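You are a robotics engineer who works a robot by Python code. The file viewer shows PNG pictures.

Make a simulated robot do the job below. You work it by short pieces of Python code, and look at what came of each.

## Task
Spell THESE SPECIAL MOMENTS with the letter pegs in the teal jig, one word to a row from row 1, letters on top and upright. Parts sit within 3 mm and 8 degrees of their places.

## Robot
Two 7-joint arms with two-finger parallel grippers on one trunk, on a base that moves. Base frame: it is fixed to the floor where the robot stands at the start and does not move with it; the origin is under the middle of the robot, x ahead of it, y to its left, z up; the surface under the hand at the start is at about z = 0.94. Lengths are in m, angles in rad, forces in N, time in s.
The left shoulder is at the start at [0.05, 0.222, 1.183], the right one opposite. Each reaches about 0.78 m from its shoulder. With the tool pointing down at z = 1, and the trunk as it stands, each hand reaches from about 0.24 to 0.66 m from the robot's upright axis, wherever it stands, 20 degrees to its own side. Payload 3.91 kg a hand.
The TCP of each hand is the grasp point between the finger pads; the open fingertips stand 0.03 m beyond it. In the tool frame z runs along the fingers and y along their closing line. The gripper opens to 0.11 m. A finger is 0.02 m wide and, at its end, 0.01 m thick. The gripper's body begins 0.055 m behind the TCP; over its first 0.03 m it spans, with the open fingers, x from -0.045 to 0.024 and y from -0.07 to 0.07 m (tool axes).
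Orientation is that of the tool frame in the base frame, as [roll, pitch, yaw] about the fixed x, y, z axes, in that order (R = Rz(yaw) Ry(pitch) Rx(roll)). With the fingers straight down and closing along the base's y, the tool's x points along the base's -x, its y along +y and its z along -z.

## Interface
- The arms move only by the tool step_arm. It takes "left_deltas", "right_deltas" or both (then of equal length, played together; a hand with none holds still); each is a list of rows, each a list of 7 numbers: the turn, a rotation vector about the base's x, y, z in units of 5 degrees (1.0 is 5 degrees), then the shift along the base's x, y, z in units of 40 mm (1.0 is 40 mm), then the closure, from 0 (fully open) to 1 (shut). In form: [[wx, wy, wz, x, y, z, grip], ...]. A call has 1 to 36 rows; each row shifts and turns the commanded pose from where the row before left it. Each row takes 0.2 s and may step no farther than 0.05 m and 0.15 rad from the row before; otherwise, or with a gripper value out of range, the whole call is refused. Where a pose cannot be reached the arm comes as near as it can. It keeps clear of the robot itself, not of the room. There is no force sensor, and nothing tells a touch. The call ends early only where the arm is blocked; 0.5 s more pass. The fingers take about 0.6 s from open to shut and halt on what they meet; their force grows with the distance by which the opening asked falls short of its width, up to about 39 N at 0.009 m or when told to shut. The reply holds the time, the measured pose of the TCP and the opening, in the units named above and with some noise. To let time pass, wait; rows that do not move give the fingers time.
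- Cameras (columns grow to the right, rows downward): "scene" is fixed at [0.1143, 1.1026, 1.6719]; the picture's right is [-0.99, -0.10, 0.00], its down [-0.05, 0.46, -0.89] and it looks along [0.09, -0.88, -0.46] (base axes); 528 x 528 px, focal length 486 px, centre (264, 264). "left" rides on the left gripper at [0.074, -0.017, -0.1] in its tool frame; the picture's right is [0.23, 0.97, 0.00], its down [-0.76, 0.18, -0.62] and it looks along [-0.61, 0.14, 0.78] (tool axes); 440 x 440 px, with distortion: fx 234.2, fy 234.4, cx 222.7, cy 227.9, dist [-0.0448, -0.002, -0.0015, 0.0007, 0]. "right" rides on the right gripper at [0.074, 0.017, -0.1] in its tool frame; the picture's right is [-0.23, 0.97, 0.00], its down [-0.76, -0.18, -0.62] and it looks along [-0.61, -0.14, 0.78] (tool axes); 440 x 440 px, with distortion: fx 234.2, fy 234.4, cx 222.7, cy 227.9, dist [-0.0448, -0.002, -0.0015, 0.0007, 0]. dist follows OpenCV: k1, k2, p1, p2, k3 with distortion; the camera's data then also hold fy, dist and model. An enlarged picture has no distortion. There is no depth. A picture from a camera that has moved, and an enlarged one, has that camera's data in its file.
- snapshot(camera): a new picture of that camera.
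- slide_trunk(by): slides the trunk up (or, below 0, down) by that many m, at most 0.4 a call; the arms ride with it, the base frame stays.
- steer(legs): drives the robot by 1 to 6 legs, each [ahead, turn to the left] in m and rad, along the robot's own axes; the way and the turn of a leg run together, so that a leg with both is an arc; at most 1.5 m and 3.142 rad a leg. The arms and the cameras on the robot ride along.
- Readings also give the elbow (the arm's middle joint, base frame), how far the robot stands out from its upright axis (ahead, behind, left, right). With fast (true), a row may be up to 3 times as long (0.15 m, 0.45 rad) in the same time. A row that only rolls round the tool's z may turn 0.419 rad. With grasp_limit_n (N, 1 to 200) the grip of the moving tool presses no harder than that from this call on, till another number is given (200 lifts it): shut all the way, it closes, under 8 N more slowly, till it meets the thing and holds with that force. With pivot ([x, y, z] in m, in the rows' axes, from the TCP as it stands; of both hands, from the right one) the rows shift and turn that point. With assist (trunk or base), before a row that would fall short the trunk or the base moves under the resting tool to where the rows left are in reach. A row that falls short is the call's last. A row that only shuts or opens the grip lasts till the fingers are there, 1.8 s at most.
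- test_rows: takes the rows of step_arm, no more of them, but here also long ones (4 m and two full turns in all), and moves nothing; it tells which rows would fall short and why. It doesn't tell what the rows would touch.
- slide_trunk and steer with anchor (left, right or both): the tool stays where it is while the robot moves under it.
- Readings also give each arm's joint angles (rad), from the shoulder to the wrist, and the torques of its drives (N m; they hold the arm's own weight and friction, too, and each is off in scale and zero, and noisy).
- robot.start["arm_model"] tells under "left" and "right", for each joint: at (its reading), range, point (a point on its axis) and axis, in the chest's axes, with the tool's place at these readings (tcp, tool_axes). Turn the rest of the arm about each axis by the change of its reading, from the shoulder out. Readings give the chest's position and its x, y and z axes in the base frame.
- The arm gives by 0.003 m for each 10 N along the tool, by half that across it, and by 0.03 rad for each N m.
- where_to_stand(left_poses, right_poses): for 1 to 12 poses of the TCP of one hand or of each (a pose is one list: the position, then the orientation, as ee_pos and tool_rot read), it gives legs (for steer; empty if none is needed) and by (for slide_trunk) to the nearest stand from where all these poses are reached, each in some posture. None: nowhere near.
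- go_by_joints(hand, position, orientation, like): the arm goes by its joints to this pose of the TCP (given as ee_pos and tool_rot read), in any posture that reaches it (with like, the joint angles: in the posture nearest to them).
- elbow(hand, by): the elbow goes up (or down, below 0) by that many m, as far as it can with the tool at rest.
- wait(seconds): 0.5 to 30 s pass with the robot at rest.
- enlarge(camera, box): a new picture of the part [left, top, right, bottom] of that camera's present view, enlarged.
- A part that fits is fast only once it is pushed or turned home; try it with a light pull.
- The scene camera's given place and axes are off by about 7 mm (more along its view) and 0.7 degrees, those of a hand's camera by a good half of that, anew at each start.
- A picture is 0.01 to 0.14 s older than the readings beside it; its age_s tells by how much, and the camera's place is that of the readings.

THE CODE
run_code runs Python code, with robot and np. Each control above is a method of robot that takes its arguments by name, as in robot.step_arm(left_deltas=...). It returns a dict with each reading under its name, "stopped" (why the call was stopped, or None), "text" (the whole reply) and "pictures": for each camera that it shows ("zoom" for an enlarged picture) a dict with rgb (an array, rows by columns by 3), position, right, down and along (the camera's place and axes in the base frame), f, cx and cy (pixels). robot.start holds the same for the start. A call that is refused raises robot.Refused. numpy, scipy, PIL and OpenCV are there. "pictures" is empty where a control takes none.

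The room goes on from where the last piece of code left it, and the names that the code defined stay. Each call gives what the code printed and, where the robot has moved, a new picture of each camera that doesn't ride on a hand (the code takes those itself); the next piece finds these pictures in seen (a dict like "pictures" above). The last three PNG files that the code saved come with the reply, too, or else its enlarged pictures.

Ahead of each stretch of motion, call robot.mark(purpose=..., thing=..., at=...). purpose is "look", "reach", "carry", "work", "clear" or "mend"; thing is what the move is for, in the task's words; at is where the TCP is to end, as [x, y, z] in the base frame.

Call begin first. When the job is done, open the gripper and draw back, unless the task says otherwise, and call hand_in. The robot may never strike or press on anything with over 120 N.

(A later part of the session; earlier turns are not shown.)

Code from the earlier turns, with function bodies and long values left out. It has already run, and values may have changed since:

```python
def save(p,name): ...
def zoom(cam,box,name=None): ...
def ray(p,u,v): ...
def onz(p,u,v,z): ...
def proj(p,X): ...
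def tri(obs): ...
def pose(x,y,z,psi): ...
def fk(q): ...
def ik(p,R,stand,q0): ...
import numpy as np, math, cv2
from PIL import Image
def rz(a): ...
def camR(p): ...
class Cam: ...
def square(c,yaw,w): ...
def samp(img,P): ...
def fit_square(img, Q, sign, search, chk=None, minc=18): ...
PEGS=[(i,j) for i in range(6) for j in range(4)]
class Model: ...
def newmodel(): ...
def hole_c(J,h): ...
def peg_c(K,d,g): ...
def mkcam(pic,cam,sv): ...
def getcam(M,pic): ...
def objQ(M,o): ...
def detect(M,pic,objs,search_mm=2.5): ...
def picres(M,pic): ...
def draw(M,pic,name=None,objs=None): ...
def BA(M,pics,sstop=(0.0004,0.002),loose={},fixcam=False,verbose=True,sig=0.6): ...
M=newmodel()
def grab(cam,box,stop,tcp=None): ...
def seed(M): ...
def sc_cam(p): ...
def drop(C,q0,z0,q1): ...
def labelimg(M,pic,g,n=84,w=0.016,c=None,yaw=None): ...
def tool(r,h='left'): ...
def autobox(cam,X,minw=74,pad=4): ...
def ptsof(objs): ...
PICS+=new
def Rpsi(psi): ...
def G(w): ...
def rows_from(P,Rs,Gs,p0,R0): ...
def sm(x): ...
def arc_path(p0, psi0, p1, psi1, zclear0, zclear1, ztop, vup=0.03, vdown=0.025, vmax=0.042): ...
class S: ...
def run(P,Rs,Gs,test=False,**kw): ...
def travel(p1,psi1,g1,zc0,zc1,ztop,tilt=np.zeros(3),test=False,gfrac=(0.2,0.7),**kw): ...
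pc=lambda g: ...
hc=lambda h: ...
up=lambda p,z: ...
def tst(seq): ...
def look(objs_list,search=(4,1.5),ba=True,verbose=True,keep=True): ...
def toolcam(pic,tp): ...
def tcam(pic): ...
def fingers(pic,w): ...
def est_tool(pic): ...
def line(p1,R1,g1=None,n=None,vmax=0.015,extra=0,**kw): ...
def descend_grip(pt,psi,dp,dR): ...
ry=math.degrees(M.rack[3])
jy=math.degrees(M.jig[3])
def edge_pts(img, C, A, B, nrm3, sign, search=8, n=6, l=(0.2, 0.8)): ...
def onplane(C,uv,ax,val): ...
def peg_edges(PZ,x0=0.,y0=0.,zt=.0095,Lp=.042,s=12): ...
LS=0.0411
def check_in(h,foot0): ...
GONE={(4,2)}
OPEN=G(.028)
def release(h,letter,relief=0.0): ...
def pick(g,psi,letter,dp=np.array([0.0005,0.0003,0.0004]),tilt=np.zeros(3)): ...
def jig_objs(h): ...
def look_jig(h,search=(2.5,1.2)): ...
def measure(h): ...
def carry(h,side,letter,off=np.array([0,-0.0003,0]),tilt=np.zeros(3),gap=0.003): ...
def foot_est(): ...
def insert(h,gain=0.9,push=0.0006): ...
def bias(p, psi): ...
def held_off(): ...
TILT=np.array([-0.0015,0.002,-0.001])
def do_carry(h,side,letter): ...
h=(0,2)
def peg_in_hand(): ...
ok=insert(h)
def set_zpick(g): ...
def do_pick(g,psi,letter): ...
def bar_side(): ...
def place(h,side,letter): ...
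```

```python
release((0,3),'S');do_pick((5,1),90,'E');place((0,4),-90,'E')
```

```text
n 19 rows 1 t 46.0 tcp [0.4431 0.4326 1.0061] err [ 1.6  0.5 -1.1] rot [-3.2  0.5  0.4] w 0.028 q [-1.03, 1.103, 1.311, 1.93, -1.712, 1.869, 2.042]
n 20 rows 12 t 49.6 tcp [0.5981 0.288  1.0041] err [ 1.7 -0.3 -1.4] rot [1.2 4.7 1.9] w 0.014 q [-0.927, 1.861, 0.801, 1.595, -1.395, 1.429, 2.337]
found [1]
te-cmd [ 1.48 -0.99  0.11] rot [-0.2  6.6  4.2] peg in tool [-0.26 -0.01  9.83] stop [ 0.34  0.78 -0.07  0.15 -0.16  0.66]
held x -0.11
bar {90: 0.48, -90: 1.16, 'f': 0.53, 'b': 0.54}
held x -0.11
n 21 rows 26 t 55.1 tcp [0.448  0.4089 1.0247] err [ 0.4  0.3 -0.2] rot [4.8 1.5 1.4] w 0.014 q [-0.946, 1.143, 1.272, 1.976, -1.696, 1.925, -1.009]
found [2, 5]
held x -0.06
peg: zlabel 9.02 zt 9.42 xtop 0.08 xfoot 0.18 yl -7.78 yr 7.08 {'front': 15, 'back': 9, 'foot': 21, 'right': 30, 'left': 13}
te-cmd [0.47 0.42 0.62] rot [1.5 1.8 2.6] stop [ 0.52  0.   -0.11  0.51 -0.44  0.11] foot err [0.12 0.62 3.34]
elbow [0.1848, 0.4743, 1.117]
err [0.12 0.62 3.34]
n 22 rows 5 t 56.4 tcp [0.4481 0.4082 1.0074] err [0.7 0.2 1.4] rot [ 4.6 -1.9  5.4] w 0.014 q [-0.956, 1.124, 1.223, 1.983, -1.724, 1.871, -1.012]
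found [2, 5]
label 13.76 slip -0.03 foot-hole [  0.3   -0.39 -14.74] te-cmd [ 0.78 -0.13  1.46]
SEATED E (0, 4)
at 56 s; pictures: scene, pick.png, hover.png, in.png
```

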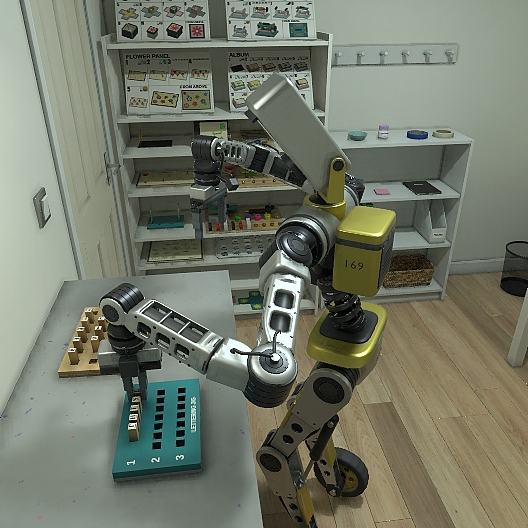

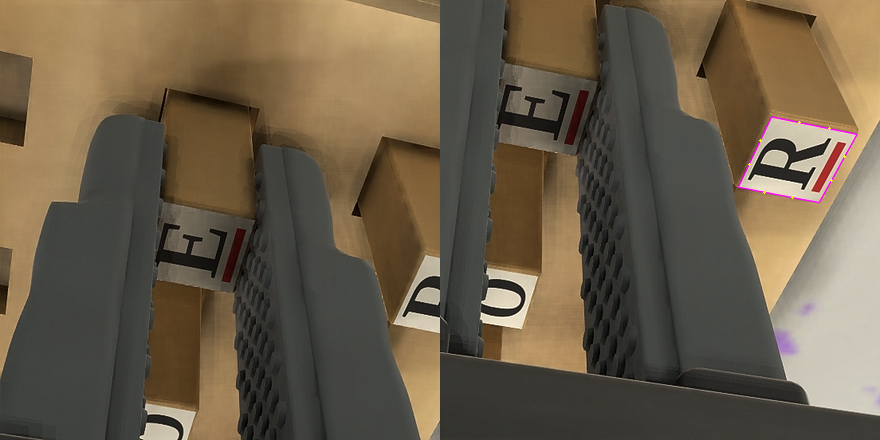

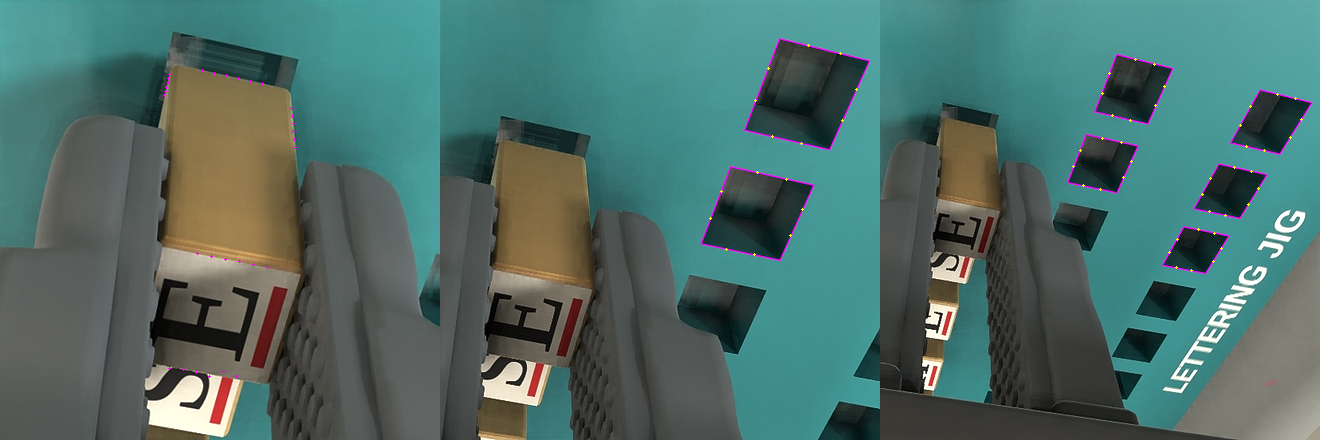

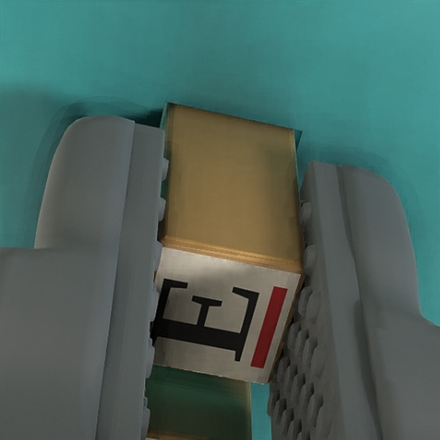

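```python
release((0,4),'E')
def tchain(steps):
    seq=[];p=S.p
    for g,a,h,b in steps:
        seq+=[(up(p,1.05),seq[-1][1] if seq else S.psi),(up(pc(g),1.05),ry+a),(up(pc(g),1.005),ry+a),(up(pc(g),1.07),ry+a),(up(hc(h),1.065),jy+b),(up(hc(h),1.007),jy+b)];p=hc(h)
    tst(seq)
tchain([((2,2),-90,(1,0),90)]);tchain([((5,3),0,(1,0),90)])
for hh in[(1,1),(1,2),(1,3),(1,6),(2,0),(2,3),(2,6)]: print(hh,end=' ');tchain([((3,2),0,hh,90)])
```

```text
n 23 rows 1 t 56.9 tcp [0.4484 0.4079 1.0062] err [ 1.  -0.1  0.2] rot [ 4.6 -1.9  5.4] w 0.0279 q [-0.956, 1.124, 1.22, 1.986, -1.724, 1.869, -1.009]
[0, 1, 2, 3, 4, 4, 5] left hand would fall short: row 6 (row 6: joint 1, 6 at its end (1 is at the shoulder); short by 0.05 m and 0.401 rad; another posture of the arm reaches the last pose; with assist the robot looks for a place from which the rows are in reach)
[0, 1, 2, 3, 4, 5] left hand would fall short: row 5 (row 5: joint 1, 6 at its end (1 is at the shoulder); short by 0.051 m and 0.279 rad; another posture of the arm reaches the last pose; with assist the robot looks for a place from which the rows are in reach)
(1, 1) [0, 1, 2, 3, 4, 5] left hand would fall short: row 5 (row 5: joint 1, 6 at its end (1 is at the shoulder); short by 0.041 m and 0.175 rad; another posture of the arm reaches the last pose; with assist the robot looks for a place from which the rows are in reach)
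(1, 2) [0, 1, 2, 3, 4, 5] left hand would fall short: row 5 (row 5: joint 1, 6 at its end (1 is at the shoulder); short by 0.02 m and 0.105 rad; another posture of the arm reaches the last pose; with assist the robot looks for a place from which the rows are in reach)
(1, 3) [0, 1, 2, 3, 4, 5] left hand would fall short: row 5 (row 5: joint 1, 6 at its end (1 is at the shoulder); short by 0.01 m and 0.052 rad; another posture of the arm reaches the last pose; with assist the robot looks for a place from which the rows are in reach)
(1, 6) [0, 1, 2, 3, 4, 5] every row is in reach
(2, 0) [0, 1, 2, 3, 4, 5] left hand would fall short: row 5 (row 5: joint 1, 6 at its end (1 is at the shoulder); short by 0.101 m and 0.436 rad; another posture of the arm reaches the last pose; with assist the robot looks for a place from which the rows are in reach)
(2, 3) [0, 1, 2, 3, 4, 5] left hand would fall short: row 5 (row 5: joint 1, 6 at its end (1 is at the shoulder); short by 0.049 m and 0.244 rad; another posture of the arm reaches the last pose; with assist the robot looks for a place from which the rows are in reach)
(2, 6) [0, 1, 2, 3, 4, 5] every row is in reach
at 57 s; pictures: scene
```

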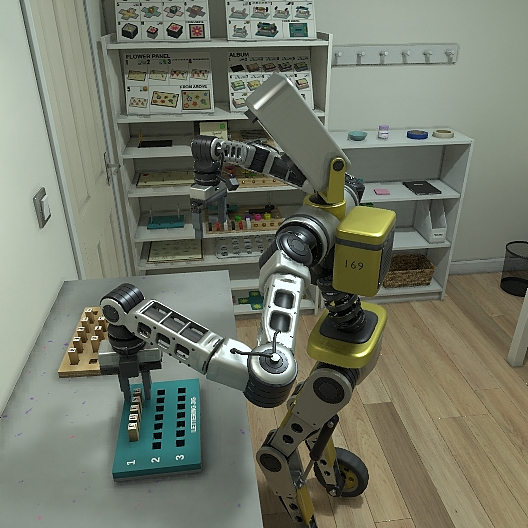

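```python
g=(5,3);dp=bias(pc(g),ry)
robot.mark(purpose='reach',thing='letter peg S',at=up(pc(g),1.0055).tolist())
print(travel(up(pc(g),1.042)-dp,ry,OPEN,1.037,1.042,1.058,tilt=TILT,test=True)['text'])
r=travel(up(pc(g),1.042)-dp,ry,OPEN,1.037,1.042,1.058,tilt=TILT);print(r['left_elbow'])
r=robot.elbow(hand='left',by=0.14);print(r['text']);S.last=r
for hh in[(1,0),(2,0)]: print(hh,end=' ');tchain([((5,3),0,hh,90)])
tchain([((5,3),0,(1,0),90),((3,0),90,(1,1),-90),((3,2),0,(1,2),90),((2,1),0,(1,3),90)])
for gg,a,hh,b in[((0,3),0,(1,5),90),((0,1),90,(1,6),90),((2,0),90,(2,0),-90),((1,0),-90,(2,2),90),((1,0),90,(2,0),-90),((2,0),-90,(2,2),90)]: print(gg,hh,end=' ');tchain([((5,3),0,(1,4),90),(gg,a,hh,b)])
```

```text
every row is in reach
n 24 rows 13 t 59.9 tcp [0.5203 0.2716 1.0418] err [ 1.  -0.5  0.1] rot [4.4 1.7 5. ] w 0.0279 q [-0.894, 1.63, 1.028, 1.951, -1.487, 1.686, 0.967]
[0.3044, 0.4549, 1.199]
t: 62.1
left_ee_pos: [0.5203, 0.2721, 1.0419]
left_tool_rot: [-3.138, 0.002, 0.204]
left_width: 0.0279
left_joint angles: [-0.122, 2.147, -0.117, 1.951, -1.093, 1.159, 0.81]
left_joint torques: [6.98, 8.33, 5.25, -2.39, -0.11, 0.07, 0.05]
left_elbow: [0.2905, 0.4123, 1.3402]
right_ee_pos: [0.3902, -0.0683, 1.1643]
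right_tool_rot: [3.141, 0.002, 2.815]
right_width: 0.11
right_joint angles: [1.813, 0.059, -1.25, 1.621, -1.299, 1.881, -1.497]
right_joint torques: [12.12, 1.2, 6.34, -0.93, -0.04, 0.02, -0.06]
right_elbow: [0.3043, -0.3258, 1.2604]
trunk travel left (down, up): [-0.425, 0.057]
robot x, y, heading: [0.0545, -0.0071, -0.327]
stands out: [0.43, 0.293, 0.542, 0.293]
chest position: [0.0541, -0.0084, 1.1821]
chest axes: [[0.9466, -0.3225, 0.0001], [0.3225, 0.9466, -0.0002], [0.0, 0.0002, 1.0]]
(1, 0) [0, 1, 2, 3, 4, 5] every row is in reach
(2, 0) [0, 1, 2, 3, 4, 5] every row is in reach
[0, 1, 2, 3, 4, 5, 6, 7, 8, 9, 10, 10, 11, 12, 13, 14, 15, 16, 17, 18, 19, 20, 21, 22, 23] every row is in reach
(0, 3) (1, 5) [0, 1, 2, 3, 4, 5, 6, 7, 8, 9, 10, 11] every row is in reach
(0, 1) (1, 6) [0, 1, 2, 3, 4, 5, 6, 7, 8, 9, 10, 11] every row is in reach
(2, 0) (2, 0) [0, 1, 2, 3, 4, 5, 6, 7, 8, 9, 10, 10, 11] every row is in reach
(1, 0) (2, 2) [0, 1, 2, 3, 4, 5, 6, 7, 7, 8, 9, 10, 10, 11] every row is in reach
(1, 0) (2, 0) [0, 1, 2, 3, 4, 5, 6, 7, 8, 9, 10, 10, 11] left hand would fall short: row 12 (row 12: joint 1, 6 at its end (1 is at the shoulder); short by 0.097 m and 0.611 rad; another posture of the arm reaches the last pose; with assist the robot looks for a place from which the rows are in reach)
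(2, 0) (2, 2) [0, 1, 2, 3, 4, 5, 6, 7, 7, 8, 9, 10, 10, 11] every row is in reach
at 62 s; pictures: scene
```

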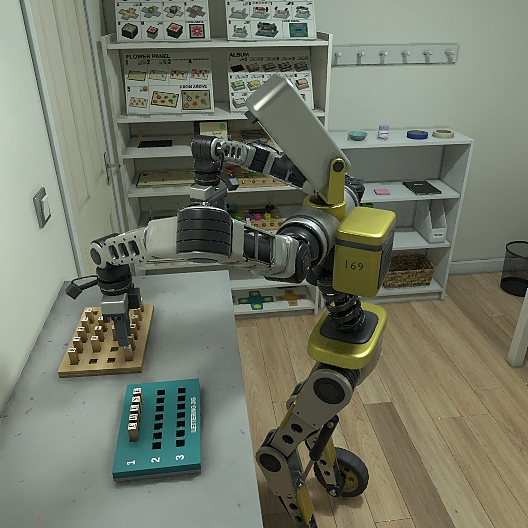

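```python
pt=up(pc(g),M.rack[2]+0.010)-dp;u=sm(np.arange(1,5)/4)
P_=[S.p+(pt-S.p)*k for k in u]+[pt]*2
run(P_,[S.R]*6,[OPEN]*5+[1.0],grasp_limit_n=20);GONE.add(g)
near=[('p',q) for q in PEGS if q not in GONE and np.linalg.norm(pc(q)-pc(g)-S.R[:,0]*0.03)<0.1]
new=look([near],search=(2.5,1.2),verbose=False);set_zpick(g);print(S.zpick)
place((1,0),90,'S')
```

```text
n 25 rows 6 t 64.4 tcp [0.5188 0.2734 1.0051] err [-0.5  1.3 -0.4] rot [3.4 1.5 1. ] w 0.0144 q [-0.211, 2.115, -0.124, 1.969, -1.164, 1.07, 0.846]
found [4]
0.010226238855038972
held x 0.07
bar {90: 0.83, -90: 0.51, 'f': 0.52, 'b': 0.52}
held x 0.07
n 26 rows 16 t 68.0 tcp [0.3797 0.5102 1.0244] err [ 0.3 -0.8 -0.6] rot [-1.6 -2.1  2.8] w 0.0144 q [0.578, 2.388, -1.26, 1.84, -0.953, 1.016, 1.525]
found [1, 4]
held x 0.07
peg: zlabel 10.54 zt 10.38 xtop -0.37 xfoot -0.11 yl -7.76 yr 7.15 {'front': 12, 'back': 72, 'foot': 12, 'right': 17, 'left': 18}
te-cmd [ 0.67 -1.36  0.56] rot [-4.  -1.9  1.3] stop [ 0.46 -0.37 -0.18 -0.03 -0.62 -0.59] foot err [-0.22 -1.19  2.46]
elbow [0.1425, 0.425, 1.3571]
err [-0.22 -1.19  2.46]
n 27 rows 5 t 69.3 tcp [0.3797 0.5131 1.0072] err [0.2 1.  0.3] rot [-1.6 -2.1  0.8] w 0.0144 q [0.569, 2.354, -1.292, 1.838, -0.972, 0.969, 1.532]
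found [1, 4]
label 13.71 slip 0.02 foot-hole [  0.44  -0.2  -15.12] te-cmd [ 1.14 -1.44  1.  ]
SEATED S (1, 0)
at 69 s; pictures: scene, hover.png, in.png
```

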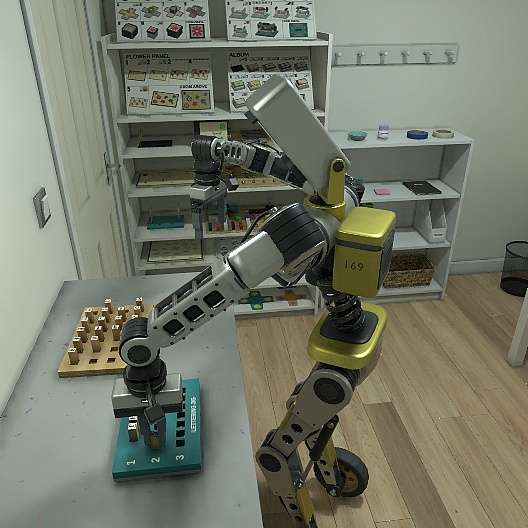

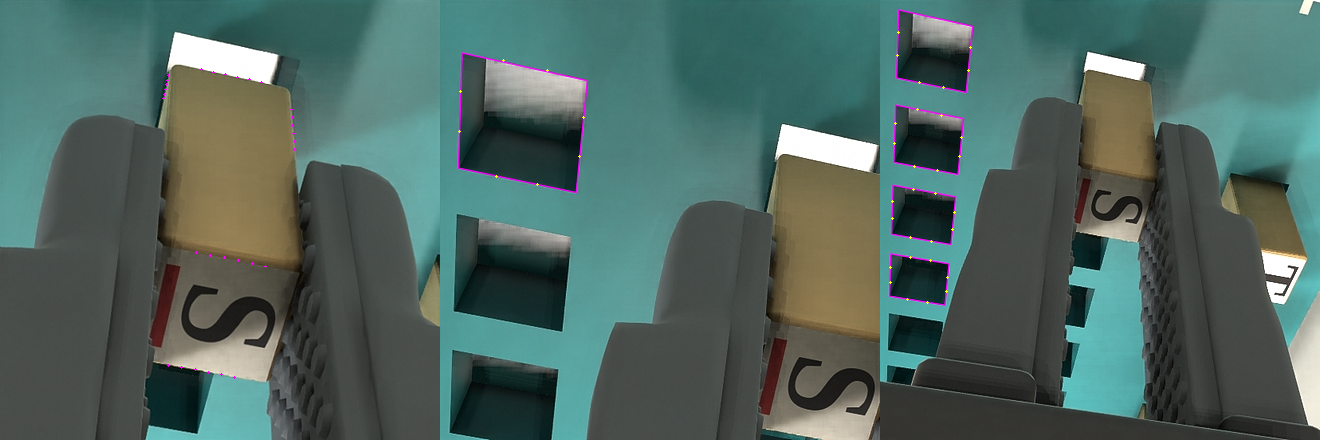

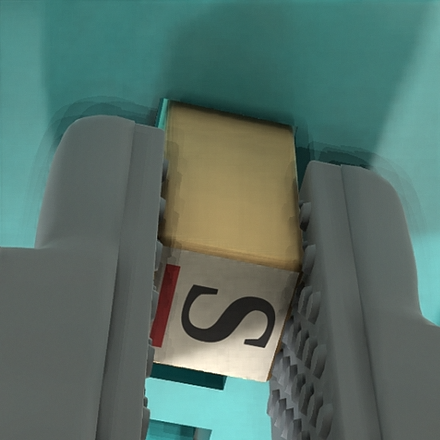

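```python
release((1,0),'S');do_pick((3,0),90,'P');place((1,1),-90,'P');a=S.inim
release((1,1),'P');do_pick((3,2),0,'E');place((1,2),90,'E')
Image.fromarray(np.hstack([a,S.inim])).save('in.png')
```

```text
n 28 rows 1 t 69.9 tcp [0.3797 0.5131 1.0071] err [0.2 1.  0.2] rot [-1.6 -2.1  0.8] w 0.0282 q [0.569, 2.354, -1.292, 1.838, -0.972, 0.969, 1.532]
n 29 rows 16 t 74.2 tcp [0.652  0.2179 1.0048] err [ 0.4  0.1 -0.7] rot [-7.3  0.9  1. ] w 0.0141 q [-0.853, 2.386, 0.339, 1.363, -0.85, 1.101, 2.204]
found [3]
te-cmd [ 0.9  -0.49  0.72] rot [-7.5  0.5  2. ] peg in tool [-0.61  0.32 10.45] stop [-0.03 -0.26 -0.13  0.11 -0.05  0.28]
held x -0.69
bar {90: 0.42, -90: 1.11, 'f': 0.53, 'b': 0.54}
held x -0.69
n 30 rows 26 t 79.9 tcp [0.3871 0.4873 1.0246] err [ 2.1  0.1 -0.2] rot [3.8 5.4 3.1] w 0.0141 q [1.056, 2.276, -1.304, 1.909, -1.306, 1.344, -1.353]
found [11, 12]
held x -0.71
peg: zlabel 7.85 zt 10.45 xtop -1.19 xfoot -0.60 yl -7.49 yr 7.13 {'front': 12, 'back': 7, 'foot': 24, 'right': 34, 'left': 6}
te-cmd [ 0.94 -0.26  0.48] rot [1.2 5.3 3.1] stop [ 0.23  0.13  0.41 -0.38  0.24  0.5 ] foot err [ 0.13 -0.14  2.21]
elbow [0.1074, 0.4627, 1.2757]
err [ 0.13 -0.14  2.21]
n 31 rows 5 t 81.3 tcp [0.3861 0.4869 1.0071] err [ 1.2 -0.4  0.1] rot [3.8 5.4 5.1] w 0.0141 q [1.072, 2.26, -1.356, 1.913, -1.333, 1.306, -1.344]
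found [10, 10]
label 13.75 slip 0.17 foot-hole [ -0.04   0.01 -15.05] te-cmd [ 1.06 -0.14  0.81]
SEATED P (1, 1)
n 32 rows 1 t 81.9 tcp [0.3861 0.4869 1.0071] err [ 1.2 -0.4  0.1] rot [3.8 5.4 5.1] w 0.0281 q [1.072, 2.26, -1.356, 1.913, -1.333, 1.306, -1.344]
n 33 rows 17 t 86.2 tcp [0.575  0.201  1.0042] err [ 0.7 -0.6 -1. ] rot [3.4 6.6 2.2] w 0.0141 q [1.08, 1.162, -0.913, 1.761, -1.717, 1.81, 1.051]
found [5]
te-cmd [ 0.64 -0.93  0.66] rot [2.9 9.9 1.8] peg in tool [-0.2  -0.21 10.35] stop [-0.09 -0.04 -0.22  0.46  0.18  0.76]
held x 0.10
bar {90: 1.17, -90: 0.44, 'f': 0.53, 'b': 0.54}
held x 0.10
n 34 rows 16 t 89.9 tcp [0.39   0.4658 1.0259] err [-0.5 -0.6  1.3] rot [-0.1  0.3  1.9] w 0.0141 q [1.178, 2.244, -1.314, 1.969, -1.365, 1.429, 1.88]
found [7, 10]
held x 0.14
peg: zlabel 11.09 zt 10.72 xtop -0.50 xfoot -1.51 yl -7.67 yr 7.68 {'front': 13, 'back': 59, 'foot': 4, 'right': 3, 'left': 16}
te-cmd [ 1.26 -1.14  0.63] rot [-3.8  3.1  0.7] stop [-0.3   1.16  0.06  0.71 -0.41 -0.39] foot err [ 0.25 -0.95  2.08]
elbow [0.103, 0.4672, 1.252]
err [ 0.25 -0.95  2.08]
n 35 rows 5 t 91.2 tcp [0.3908 0.4662 1.0072] err [ 0.6 -1.1  0.3] rot [-0.1  0.3  1.9] w 0.0141 q [1.173, 2.234, -1.368, 1.97, -1.388, 1.374, 1.881]
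found [7, 10]
label 13.68 slip -0.01 foot-hole [  0.23  -0.43 -15.21] te-cmd [ 1.34 -1.43  0.96]
SEATED E (1, 2)
at 91 s; pictures: scene, pick.png, hover.png, in.png
```

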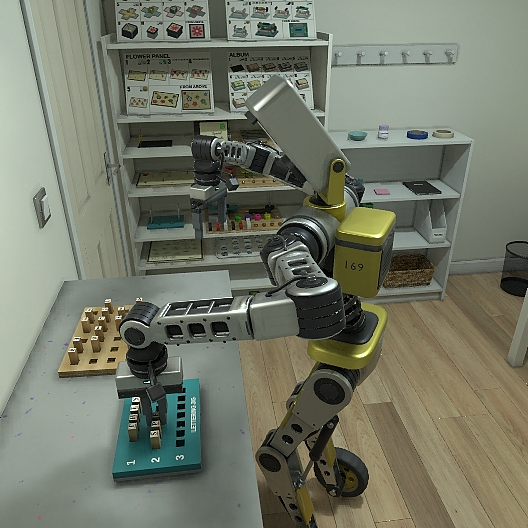

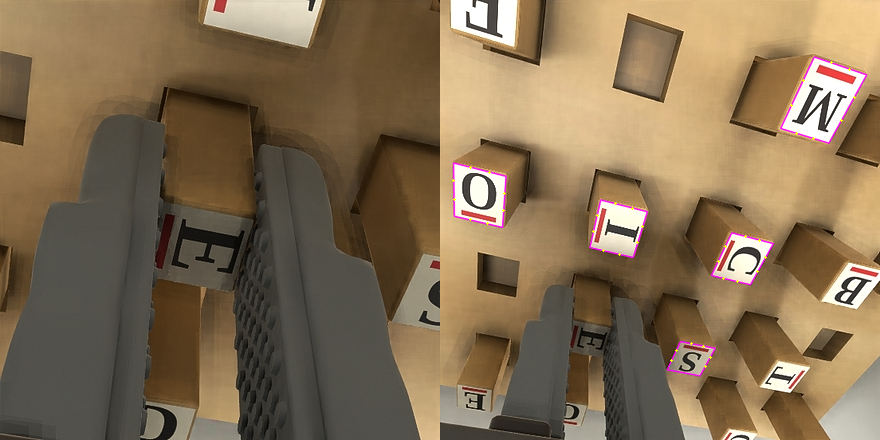

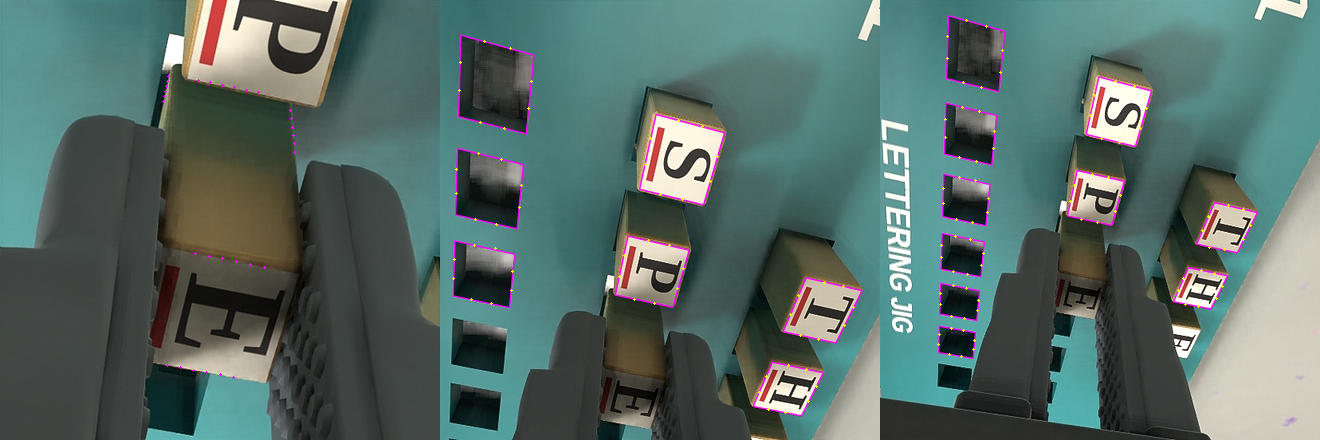

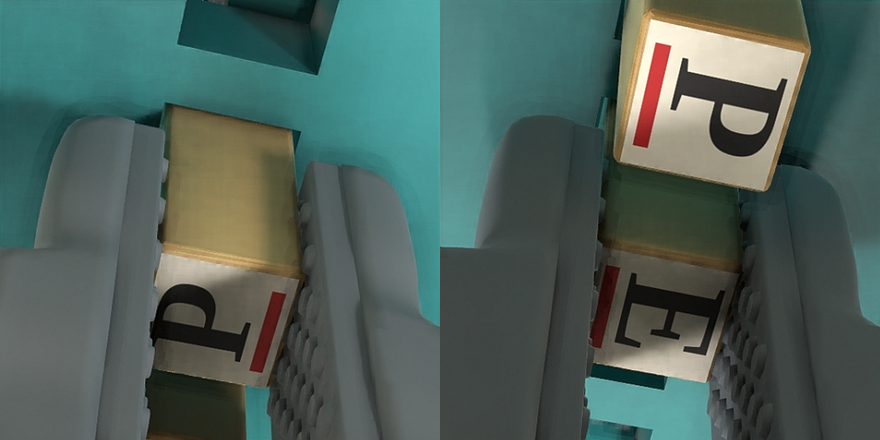

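```python
release((1,2),'E');do_pick((2,1),0,'C');place((1,3),90,'C');a=S.inim
release((1,3),'C');do_pick((3,1),0,'I');place((1,4),90,'I')
Image.fromarray(np.hstack([a,S.inim])).save('in.png')
```

```text
n 36 rows 1 t 91.7 tcp [0.3911 0.4663 1.006 ] err [ 0.9 -1.  -0.9] rot [-0.1  0.3  1.9] w 0.0282 q [1.173, 2.234, -1.372, 1.972, -1.389, 1.37, 1.881]
n 37 rows 17 t 96.2 tcp [0.6224 0.1691 1.0051] err [ 1.1 -1.3 -0.1] rot [-1.   2.6 -1. ] w 0.0139 q [1.236, 0.993, -1.052, 1.532, -1.763, 1.798, 0.998]
found [4]
te-cmd [ 0.62 -1.69  0.33] rot [-0.3  3.8 -0.3] peg in tool [-0.06 -1.02  9.95] stop [ 0.18 -0.27 -0.02 -0.32 -0.2  -1.2 ]
held x -0.17
bar {90: 0.85, -90: 0.45, 'f': 0.52, 'b': 0.52}
held x -0.17
n 38 rows 16 t 99.8 tcp [0.3964 0.4428 1.0246] err [ 0.6 -1.6 -0.1] rot [ 0.2 -0.7  2.8] w 0.0139 q [1.307, 2.201, -1.356, 2.03, -1.429, 1.506, 1.981]
found [10, 13]
held x -0.15
peg: zlabel 10.21 zt 10.08 xtop -0.40 xfoot -0.51 yl -7.61 yr 7.25 {'front': 13, 'back': 67, 'foot': 4, 'right': 2, 'left': 19}
te-cmd [ 0.88 -1.93 -0.1 ] rot [-3.2  4.3  2.3] stop [-0.67 -0.21  0.09 -0.24  0.48  1.37] foot err [-0.27 -1.37  2.08]
elbow [0.1112, 0.4746, 1.2316]
err [-0.27 -1.37  2.08]
n 39 rows 5 t 101.1 tcp [0.3969 0.4451 1.0067] err [ 0.8 -0.5 -0.3] rot [-1.3  1.   2.8] w 0.0139 q [1.299, 2.197, -1.396, 2.028, -1.445, 1.463, 1.976]
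found [10, 13]
label 13.70 slip -0.02 foot-hole [ -0.13   0.14 -14.92] te-cmd [ 0.68 -1.6   0.65]
SEATED C (1, 3)
n 40 rows 1 t 101.7 tcp [0.3969 0.4451 1.0066] err [ 0.8 -0.5 -0.4] rot [-0.3  1.3  2.8] w 0.0281 q [1.299, 2.197, -1.396, 2.028, -1.445, 1.463, 1.976]
n 41 rows 17 t 106.3 tcp [0.6138 0.2093 1.0048] err [ 0.5 -0.3 -0.5] rot [-1.8  6.5  0.9] w 0.0143 q [1.264, 1.122, -1.122, 1.567, -1.698, 1.742, 0.935]
found [3]
te-cmd [ 0.6  -0.06  0.72] rot [-2.4  7.9  1. ] peg in tool [-0.36  0.66 10.31] stop [ 0.5  -0.38 -0.86 -0.02  0.57 -0.28]
held x -0.19
bar {90: 1.16, -90: 0.52, 'f': 0.53, 'b': 0.53}
held x -0.19
n 42 rows 16 t 110.0 tcp [0.4007 0.4208 1.0253] err [-0.6 -1.4  0.6] rot [-4.2  0.3 -0.2] w 0.0143 q [1.337, 2.168, -1.356, 2.082, -1.442, 1.525, 2.061]
found [11, 13]
held x -0.17
peg: zlabel 10.60 zt 10.45 xtop -0.64 xfoot -1.17 yl -7.54 yr 7.54 {'front': 12, 'back': 62, 'foot': 4, 'right': 2, 'left': 18}
te-cmd [ 0.38 -1.45  0.16] rot [-4.4  2.6 -2. ] stop [-0.28  0.81 -0.4   1.34  0.12  0.73] foot err [-0.56 -0.96  1.87]
elbow [0.1199, 0.4746, 1.2214]
err [-0.56 -0.96  1.87]
n 43 rows 5 t 111.4 tcp [0.402  0.4225 1.0061] err [ 0.2 -0.6 -1.2] rot [-5.2  0.1 -2.2] w 0.0143 q [1.33, 2.164, -1.4, 2.08, -1.463, 1.482, 2.058]
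found [11, 13]
label 13.68 slip -0.00 foot-hole [  0.28  -0.16 -15.16] te-cmd [ 0.68 -1.45  0.6 ]
SEATED I (1, 4)
at 111 s; pictures: scene, pick.png, hover.png, in.png
```

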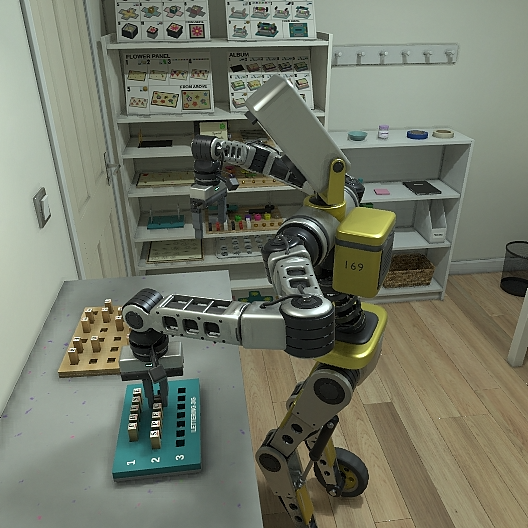

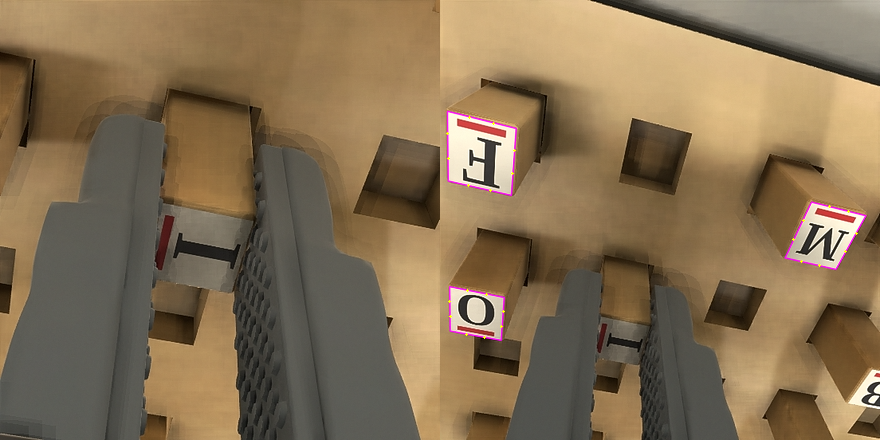

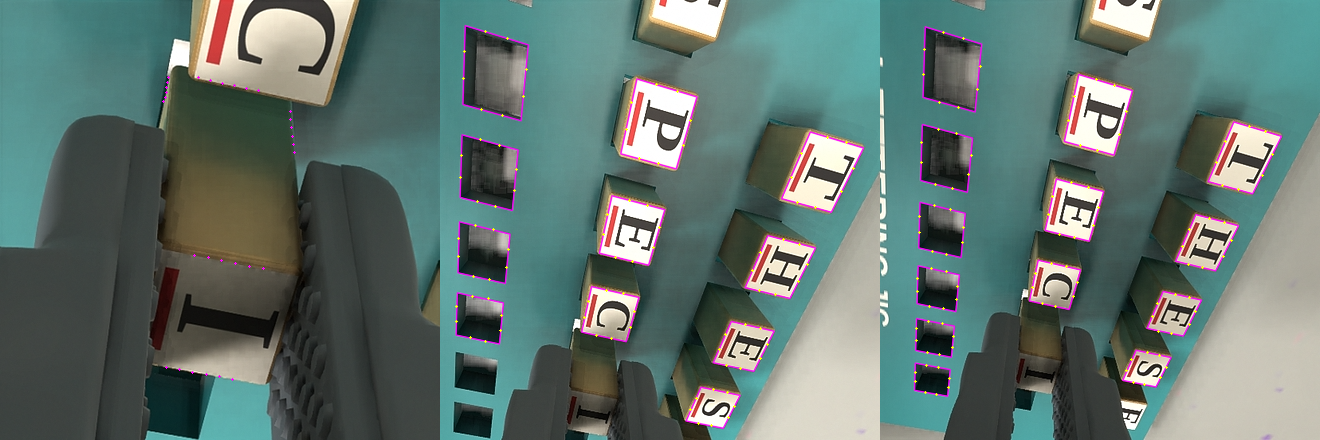

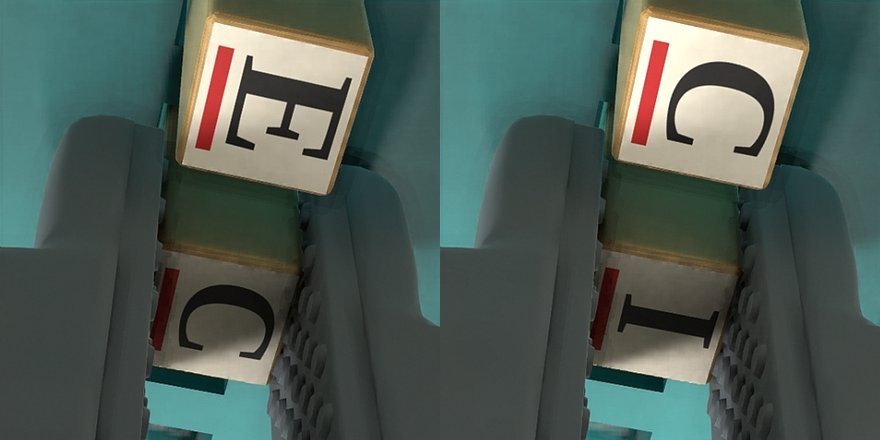

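```python
HB={90:[np.array([.00126,-.00114,.0003]),np.array([.00088,-.00193,.0002]),np.array([.00038,-.00145,.0002])],-90:[np.array([.00047,.0002,.0005]),np.array([.00094,-.00026,.0005])]}
def do_carry(h,side,letter):
    S.dpj[side]=np.mean(HB[side][-3:],0);off=held_off();off[0]-=(S.zpick-.0096)*0.6
    carry(h,side,letter,off=off,tilt=TILT);HB[side].append(S.te-S.p)
TILT=np.array([0.,-0.0005,-0.002])
release((1,4),'I');do_pick((0,3),0,'A');place((1,5),90,'A');a=S.inim
release((1,5),'A');do_pick((0,1),90,'L');place((1,6),90,'L')
Image.fromarray(np.hstack([a,S.inim])).save('in.png')
```

```text
n 44 rows 1 t 111.9 tcp [0.402  0.4224 1.0061] err [ 0.2 -0.7 -1.2] rot [-5.2  0.1 -2.2] w 0.028 q [1.33, 2.164, -1.4, 2.08, -1.463, 1.482, 2.058]
n 45 rows 17 t 116.4 tcp [0.5597 0.0765 1.0051] err [ 0.9  0.2 -0.4] rot [3.1 3.2 2.8] w 0.0143 q [1.382, 0.897, -1.279, 1.768, -1.656, 1.738, 1.375]
found [2]
te-cmd [ 1.15 -0.26  0.97] rot [4.6 2.2 0.8] peg in tool [-0.83  0.37 10.63] stop [-0.4   0.04 -0.19 -0.1  -0.29  0.44]
held x -0.39
bar {90: 0.77, -90: 0.51, 'f': 0.51, 'b': 0.52}
held x -0.39
n 46 rows 16 t 120.1 tcp [0.4068 0.4011 1.0273] err [0.2 0.1 2.4] rot [-4.5  2.1  0.6] w 0.0143 q [1.477, 2.115, -1.4, 2.126, -1.477, 1.62, 2.152]
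found [11, 12]
held x -0.42
peg: zlabel 10.11 zt 10.37 xtop -0.84 xfoot -1.65 yl -7.84 yr 7.32 {'front': 14, 'back': 36, 'foot': 3, 'right': 3, 'left': 16}
te-cmd [ 0.95 -1.4   1.3 ] rot [-5.2  1.7 -1.5] stop [-1.36 -1.31  0.11  0.46  1.64 -0.61] foot err [-0.07 -0.05  3.23]
elbow [0.1304, 0.4796, 1.1971]
err [-0.07 -0.05  3.23]
n 47 rows 5 t 121.3 tcp [0.4066 0.401  1.0076] err [-0.1 -0.1  1.5] rot [-5.9 -0.5  0.6] w 0.0143 q [1.459, 2.119, -1.457, 2.128, -1.506, 1.552, 2.147]
found [10, 11]
label 13.75 slip -0.02 foot-hole [  0.26   0.21 -15.1 ] te-cmd [ 1.13 -1.1   1.81]
SEATED A (1, 5)
n 48 rows 1 t 122.0 tcp [0.4069 0.4025 1.0052] err [ 0.2  1.4 -0.9] rot [-1.6 -1.5  0.6] w 0.0283 q [1.456, 2.119, -1.461, 2.133, -1.513, 1.548, 2.154]
n 49 rows 16 t 126.3 tcp [0.6358 0.0939 1.0049] err [-0.5  1.4 -0.6] rot [ 0.9  6.4 -1.1] w 0.0139 q [1.445, 0.808, -1.335, 1.403, -1.677, 1.702, 2.676]
found [4]
te-cmd [ 0.88  0.21 -0.02] rot [ 0.3  5.  -1.7] peg in tool [-1.26  0.24  9.86] stop [-0.53  0.6   0.15  0.01  0.17  0.96]
held x -1.18
bar {90: 1.22, -90: 0.53, 'f': 0.53, 'b': 0.55}
held x -1.17
n 50 rows 14 t 129.4 tcp [0.4118 0.3788 1.0238] err [-0.3 -0.3 -0.6] rot [-6.7  2.6 -3.4] w 0.0139 q [1.485, 2.07, -1.401, 2.168, -1.477, 1.625, 2.238]
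found [10, 11]
held x -1.20
peg: zlabel 10.09 zt 9.97 xtop -1.39 xfoot -2.55 yl -7.96 yr 7.29 {'front': 11, 'back': 6, 'foot': 4, 'right': 3, 'left': 19}
te-cmd [ 0.49 -1.76  0.07] rot [-7.1  2.  -5.4] stop [ 0.3   0.68 -0.63  0.75 -0.06  0.03] foot err [-0.34 -0.59  1.96]
elbow [0.1401, 0.4835, 1.1948]
err [-0.34 -0.59  1.96]
n 51 rows 5 t 130.7 tcp [0.4129 0.3793 1.0074] err [ 0.4 -0.3  0.6] rot [-6.4  1.6 -3.4] w 0.0139 q [1.466, 2.073, -1.45, 2.169, -1.508, 1.564, 2.232]
found [10, 10]
label 13.72 slip 0.01 foot-hole [  0.41   0.36 -14.72] te-cmd [ 0.91 -1.34  0.94]
SEATED L (1, 6)
at 131 s; pictures: scene, pick.png, hover.png, in.png
```

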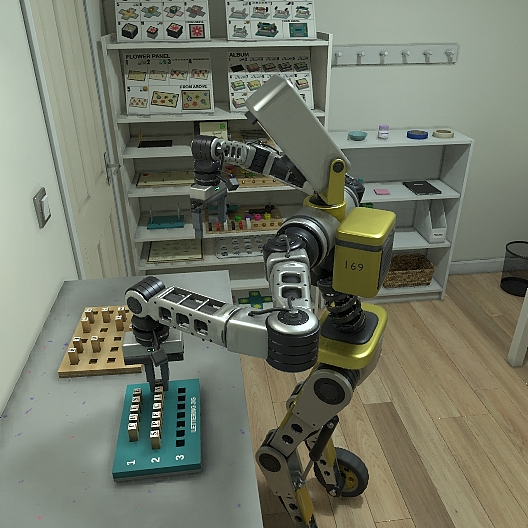

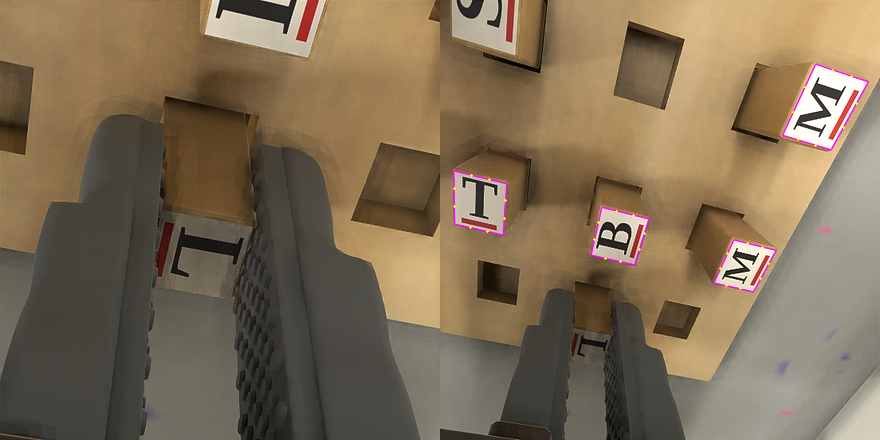

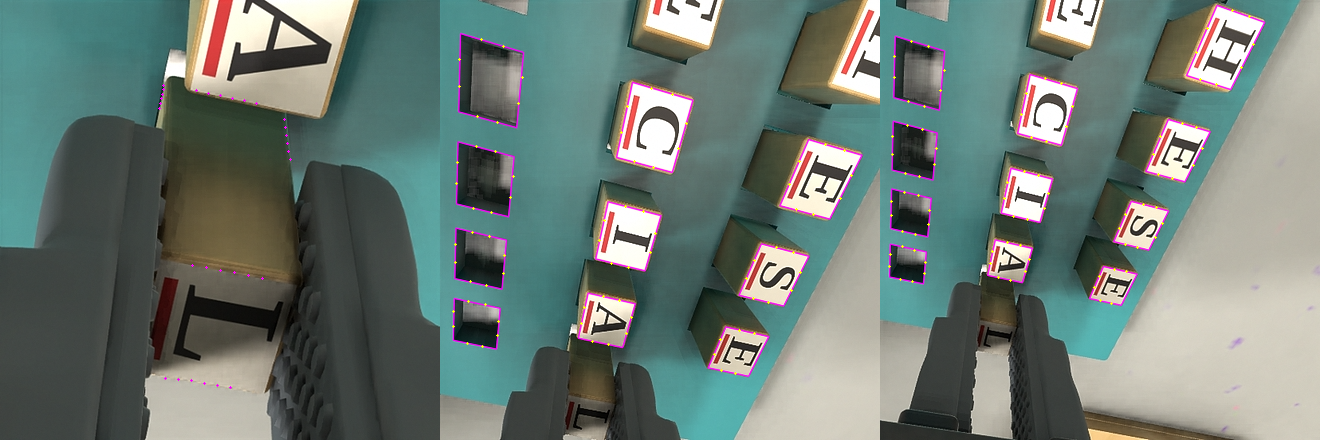

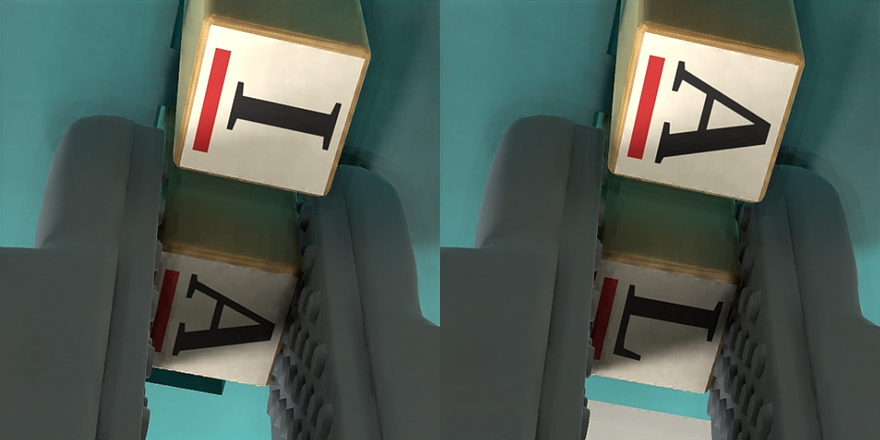

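```python
tchain([((2,0),90,(2,0),-90),((4,1),-90,(2,1),-90),((1,0),-90,(2,2),90),((4,3),90,(2,3),-90)])
release((1,6),'L');do_pick((2,0),90,'M');place((2,0),-90,'M');a=S.inim
release((2,0),'M');do_pick((4,1),-90,'O');place((2,1),-90,'O')
Image.fromarray(np.hstack([a,S.inim])).save('in.png')
```

```text
[0, 1, 2, 3, 4, 4, 5, 6, 7, 8, 9, 10, 11, 12, 13, 14, 15, 16, 16, 17, 18, 19, 20, 21, 22, 22, 23] every row is in reach
n 52 rows 1 t 131.3 tcp [0.4129 0.3793 1.0073] err [ 0.4 -0.3  0.5] rot [-6.7  2.6 -3.4] w 0.0283 q [1.466, 2.073, -1.45, 2.169, -1.508, 1.564, 2.232]
n 53 rows 14 t 135.2 tcp [0.6594 0.1766 1.0067] err [-0.2 -1.8  1.3] rot [-3.8  4.4  1.9] w 0.0142 q [1.443, 0.953, -1.325, 1.325, -1.674, 1.691, 2.457]
found [0]
held x 1.18
bar {90: 0.54, -90: 1.11, 'f': 0.52, 'b': 0.55}
held x 1.18
n 54 rows 26 t 141.0 tcp [0.3372 0.5023 1.0246] err [-0.9  1.   0.1] rot [ 1.6  2.5 -4.8] w 0.0142 q [1.524, 2.381, -1.457, 1.969, -1.508, 1.632, -1.415]
found [7, 9]
held x 1.28
peg: zlabel 10.24 zt 9.97 xtop 1.11 xfoot 1.10 yl -7.41 yr 7.18 {'front': 12, 'back': 15, 'foot': 20, 'right': 31, 'left': 8}
te-cmd [ 0.28 -0.58  0.54] rot [ 2.3  1.2 -4.4] stop [ 0.42 -0.49 -1.47 -0.04 -0.11  0.38] foot err [-0.63 -0.5   2.56]
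elbow [0.0549, 0.4593, 1.1931]
err [-0.63 -0.5   2.56]
n 55 rows 5 t 142.2 tcp [0.3389 0.5008 1.0083] err [ 0.2 -0.9  2. ] rot [ 1.6  2.5 -2.8] w 0.0142 q [1.525, 2.381, -1.515, 1.97, -1.532, 1.581, -1.414]
found [6, 9]
label 13.64 slip 0.10 foot-hole [ -0.08  -0.3  -13.74] te-cmd [ 0.17 -0.75  2.36]
NOT SEATED M (2, 0)
Traceback (most recent call last):
  File "code39", line 3, in <module>
    release((1,6),'L');do_pick((2,0),90,'M');place((2,0),-90,'M');a=S.inim
                                             ~~~~~^^^^^^^^^^^^^^^
  File "code31", line 19, in place
    if not ok: raise RuntimeError('not seated')
               ^^^^^^^^^^^^^^^^^^^^^^^^^^^^^^^^
RuntimeError: not seated
at 142 s; pictures: scene, pick.png, hover.png, in.png
```

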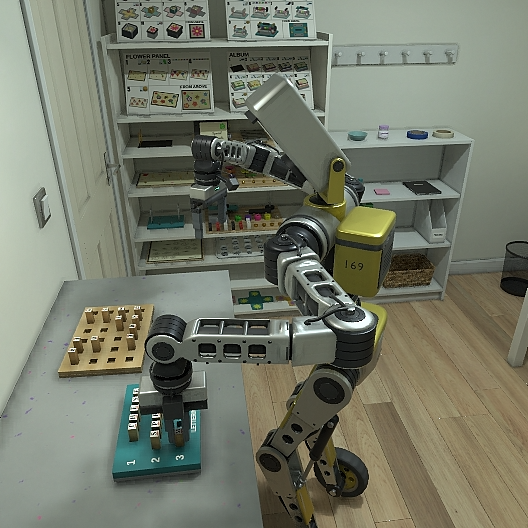

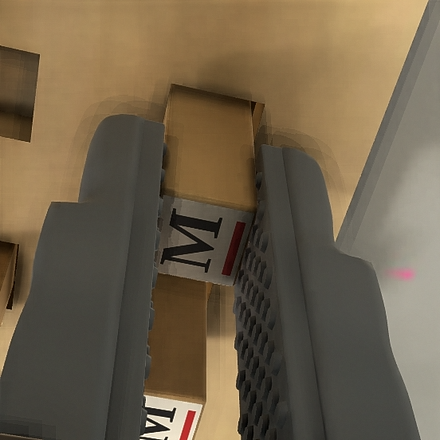

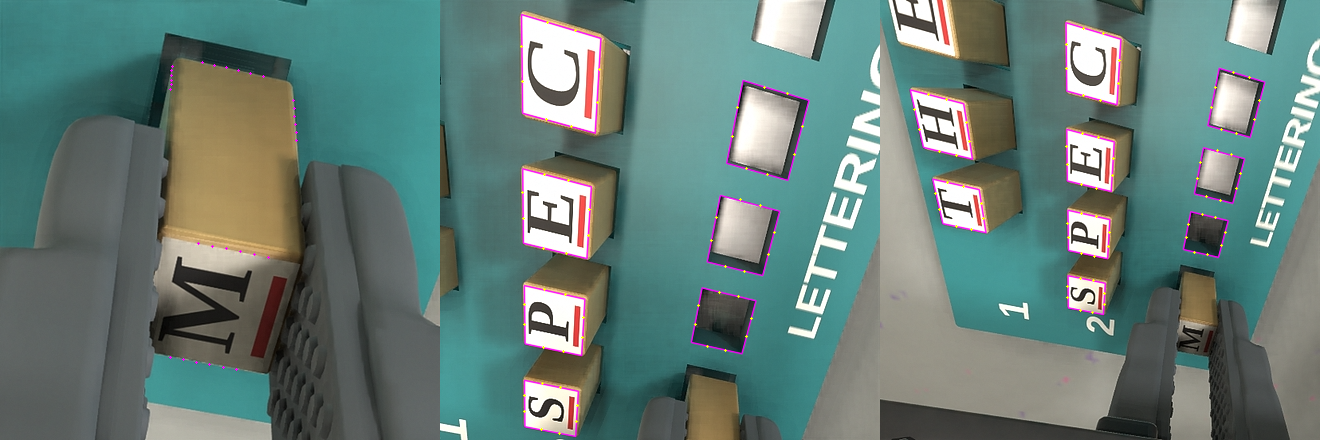

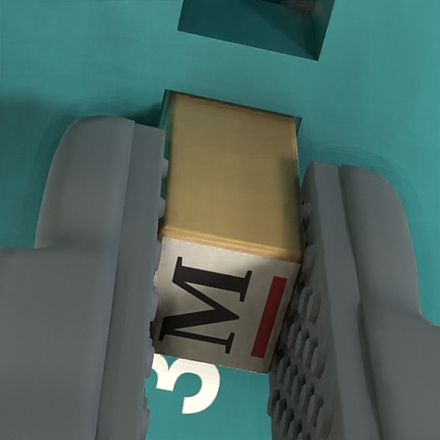

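```python
release((2,0),'M',0.001)
new=look([[('j',(2,0)),('h',(2,1)),('h',(2,2)),('j',(1,1)),('j',(1,2))],[('j',(2,0)),('h',(2,1))]],search=(2,1),verbose=False)
for k,v in M.put.items(): print(k,np.round(v*[1e3,1e3,57.3,1e3],2))
Image.fromarray(np.hstack([draw(M,p) for p in new])).save('c.png')
```

```text
n 56 rows 2 t 142.9 tcp [0.3388 0.5    1.0067] err [ 0.1 -1.7 -0.6] rot [ 3.5  3.  -2.8] w 0.0281 q [1.525, 2.381, -1.517, 1.974, -1.534, 1.578, -1.414]
found [4, 1]
(0, 0) [-0.51 -0.36  0.16  0.27]
(0, 1) [0.1  0.45 0.04 0.3 ]
(0, 2) [ 0.36 -0.24  0.14  0.32]
(0, 3) [-0.13 -0.12 -0.11  0.32]
(0, 4) [ 0.09 -0.34 -0.09  0.18]
(1, 0) [ 0.44  0.18 -0.08  0.26]
(1, 1) [ 0.18 -0.29  0.21  0.34]
(1, 2) [ 0.3   0.2  -0.11  0.36]
(1, 3) [0.17 0.51 0.09 0.45]
(1, 4) [ 0.44  0.46 -0.15  0.37]
(1, 5) [0.36 0.59 0.09 0.59]
(1, 6) [0. 0. 0. 0.]
(2, 0) [0. 0. 0. 0.]
at 143 s; pictures: scene, c.png
```

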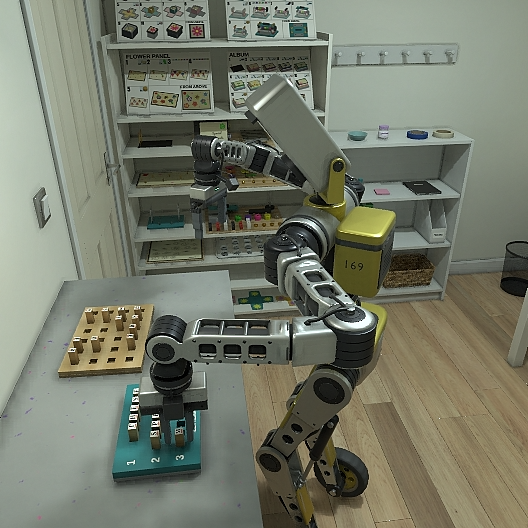

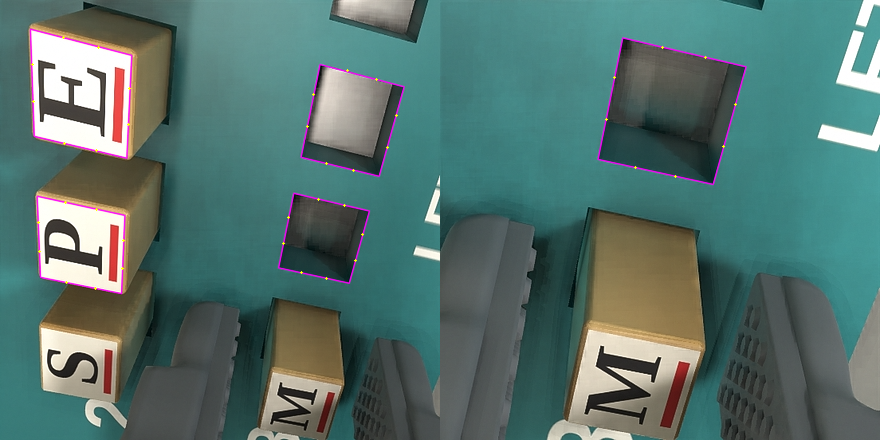

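```python
p=grab('left',[170,110,290,230],'S%d'%S.n,tool(S.last)[0]);PICS.append(p);print(detect(M,p,[('j',(2,0)),('h',(2,1))],2));BA(M,PICS,verbose=False)
print(np.round(M.put[(2,0)]*[1e3,1e3,57.3,1e3],2));draw(M,p,'a.png')
def set_zpick(g):
    sid='S%d'%S.n;t,_=tool(S.last)
    if not any(p['stop']==sid and p['obs'] for p in PICS):
        p=grab('left',[60,20,380,340],sid,t);PICS.append(p);print('wide',detect(M,p,[('p',q) for q in PEGS if q not in GONE],2.5));BA(M,PICS,verbose=False)
    pic=[p for p in PICS if p['stop']==sid][-1];te,Re=est_tool(pic);S.zpick=float((Re.T@(pc(g)-te))[2]);print('zpick',S.zpick)
if abs(M.put[(2,0)][3])<0.001:
    do_pick((4,1),-90,'O');place((2,1),-90,'O')
```

```text
1
[0. 0. 0. 0.]
n 57 rows 16 t 147.0 tcp [0.6065 0.2466 1.0049] err [ 1.3 -1.3 -0.4] rot [ 4.   0.7 -1.4] w 0.0138 q [1.335, 1.237, -1.239, 1.599, -1.649, 1.686, -0.702]
found [2]
te-cmd [ 0.94 -0.59  0.21] rot [ 7.3  0.1 -3.3] peg in tool [-0.68  0.27 10.07] stop [ 0.74  1.27 -0.32  1.07 -0.43  0.73]
zpick 0.01006814552230523
held x -0.55
bar {90: 0.27, -90: 1.15, 'f': 0.52, 'b': 0.52}
held x -0.55
n 58 rows 14 t 150.3 tcp [0.3452 0.4767 1.024 ] err [ 1.1 -0.7 -0.3] rot [ 2.  -3.7 -4.4] w 0.0138 q [1.435, 2.377, -1.421, 2.046, -1.459, 1.573, -1.335]
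found [7, 11]
held x -0.56
peg: zlabel 10.07 zt 10.07 xtop -0.81 xfoot -0.40 yl -7.61 yr 7.08 {'front': 13, 'back': 17, 'foot': 22, 'right': 32, 'left': 7}
te-cmd [ 0.55 -0.6   1.03] rot [ 0.6 -2.9 -7.1] stop [ 0.24 -0.08 -0.69  0.01  0.69  0.36] foot err [ 0.23 -0.79  2.96]
elbow [0.057, 0.458, 1.2112]
err [ 0.23 -0.79  2.96]
n 59 rows 5 t 151.6 tcp [0.3456 0.4781 1.0066] err [ 1.7 -0.   0.9] rot [ 2.8 -2.5 -4.4] w 0.0138 q [1.436, 2.374, -1.485, 2.047, -1.489, 1.518, -1.335]
found [7, 11]
label 13.67 slip 0.08 foot-hole [  0.53  -0.2  -14.95] te-cmd [ 1.11 -0.67  1.62]
SEATED O (2, 1)
at 152 s; pictures: scene, pick.png, hover.png, in.png
```

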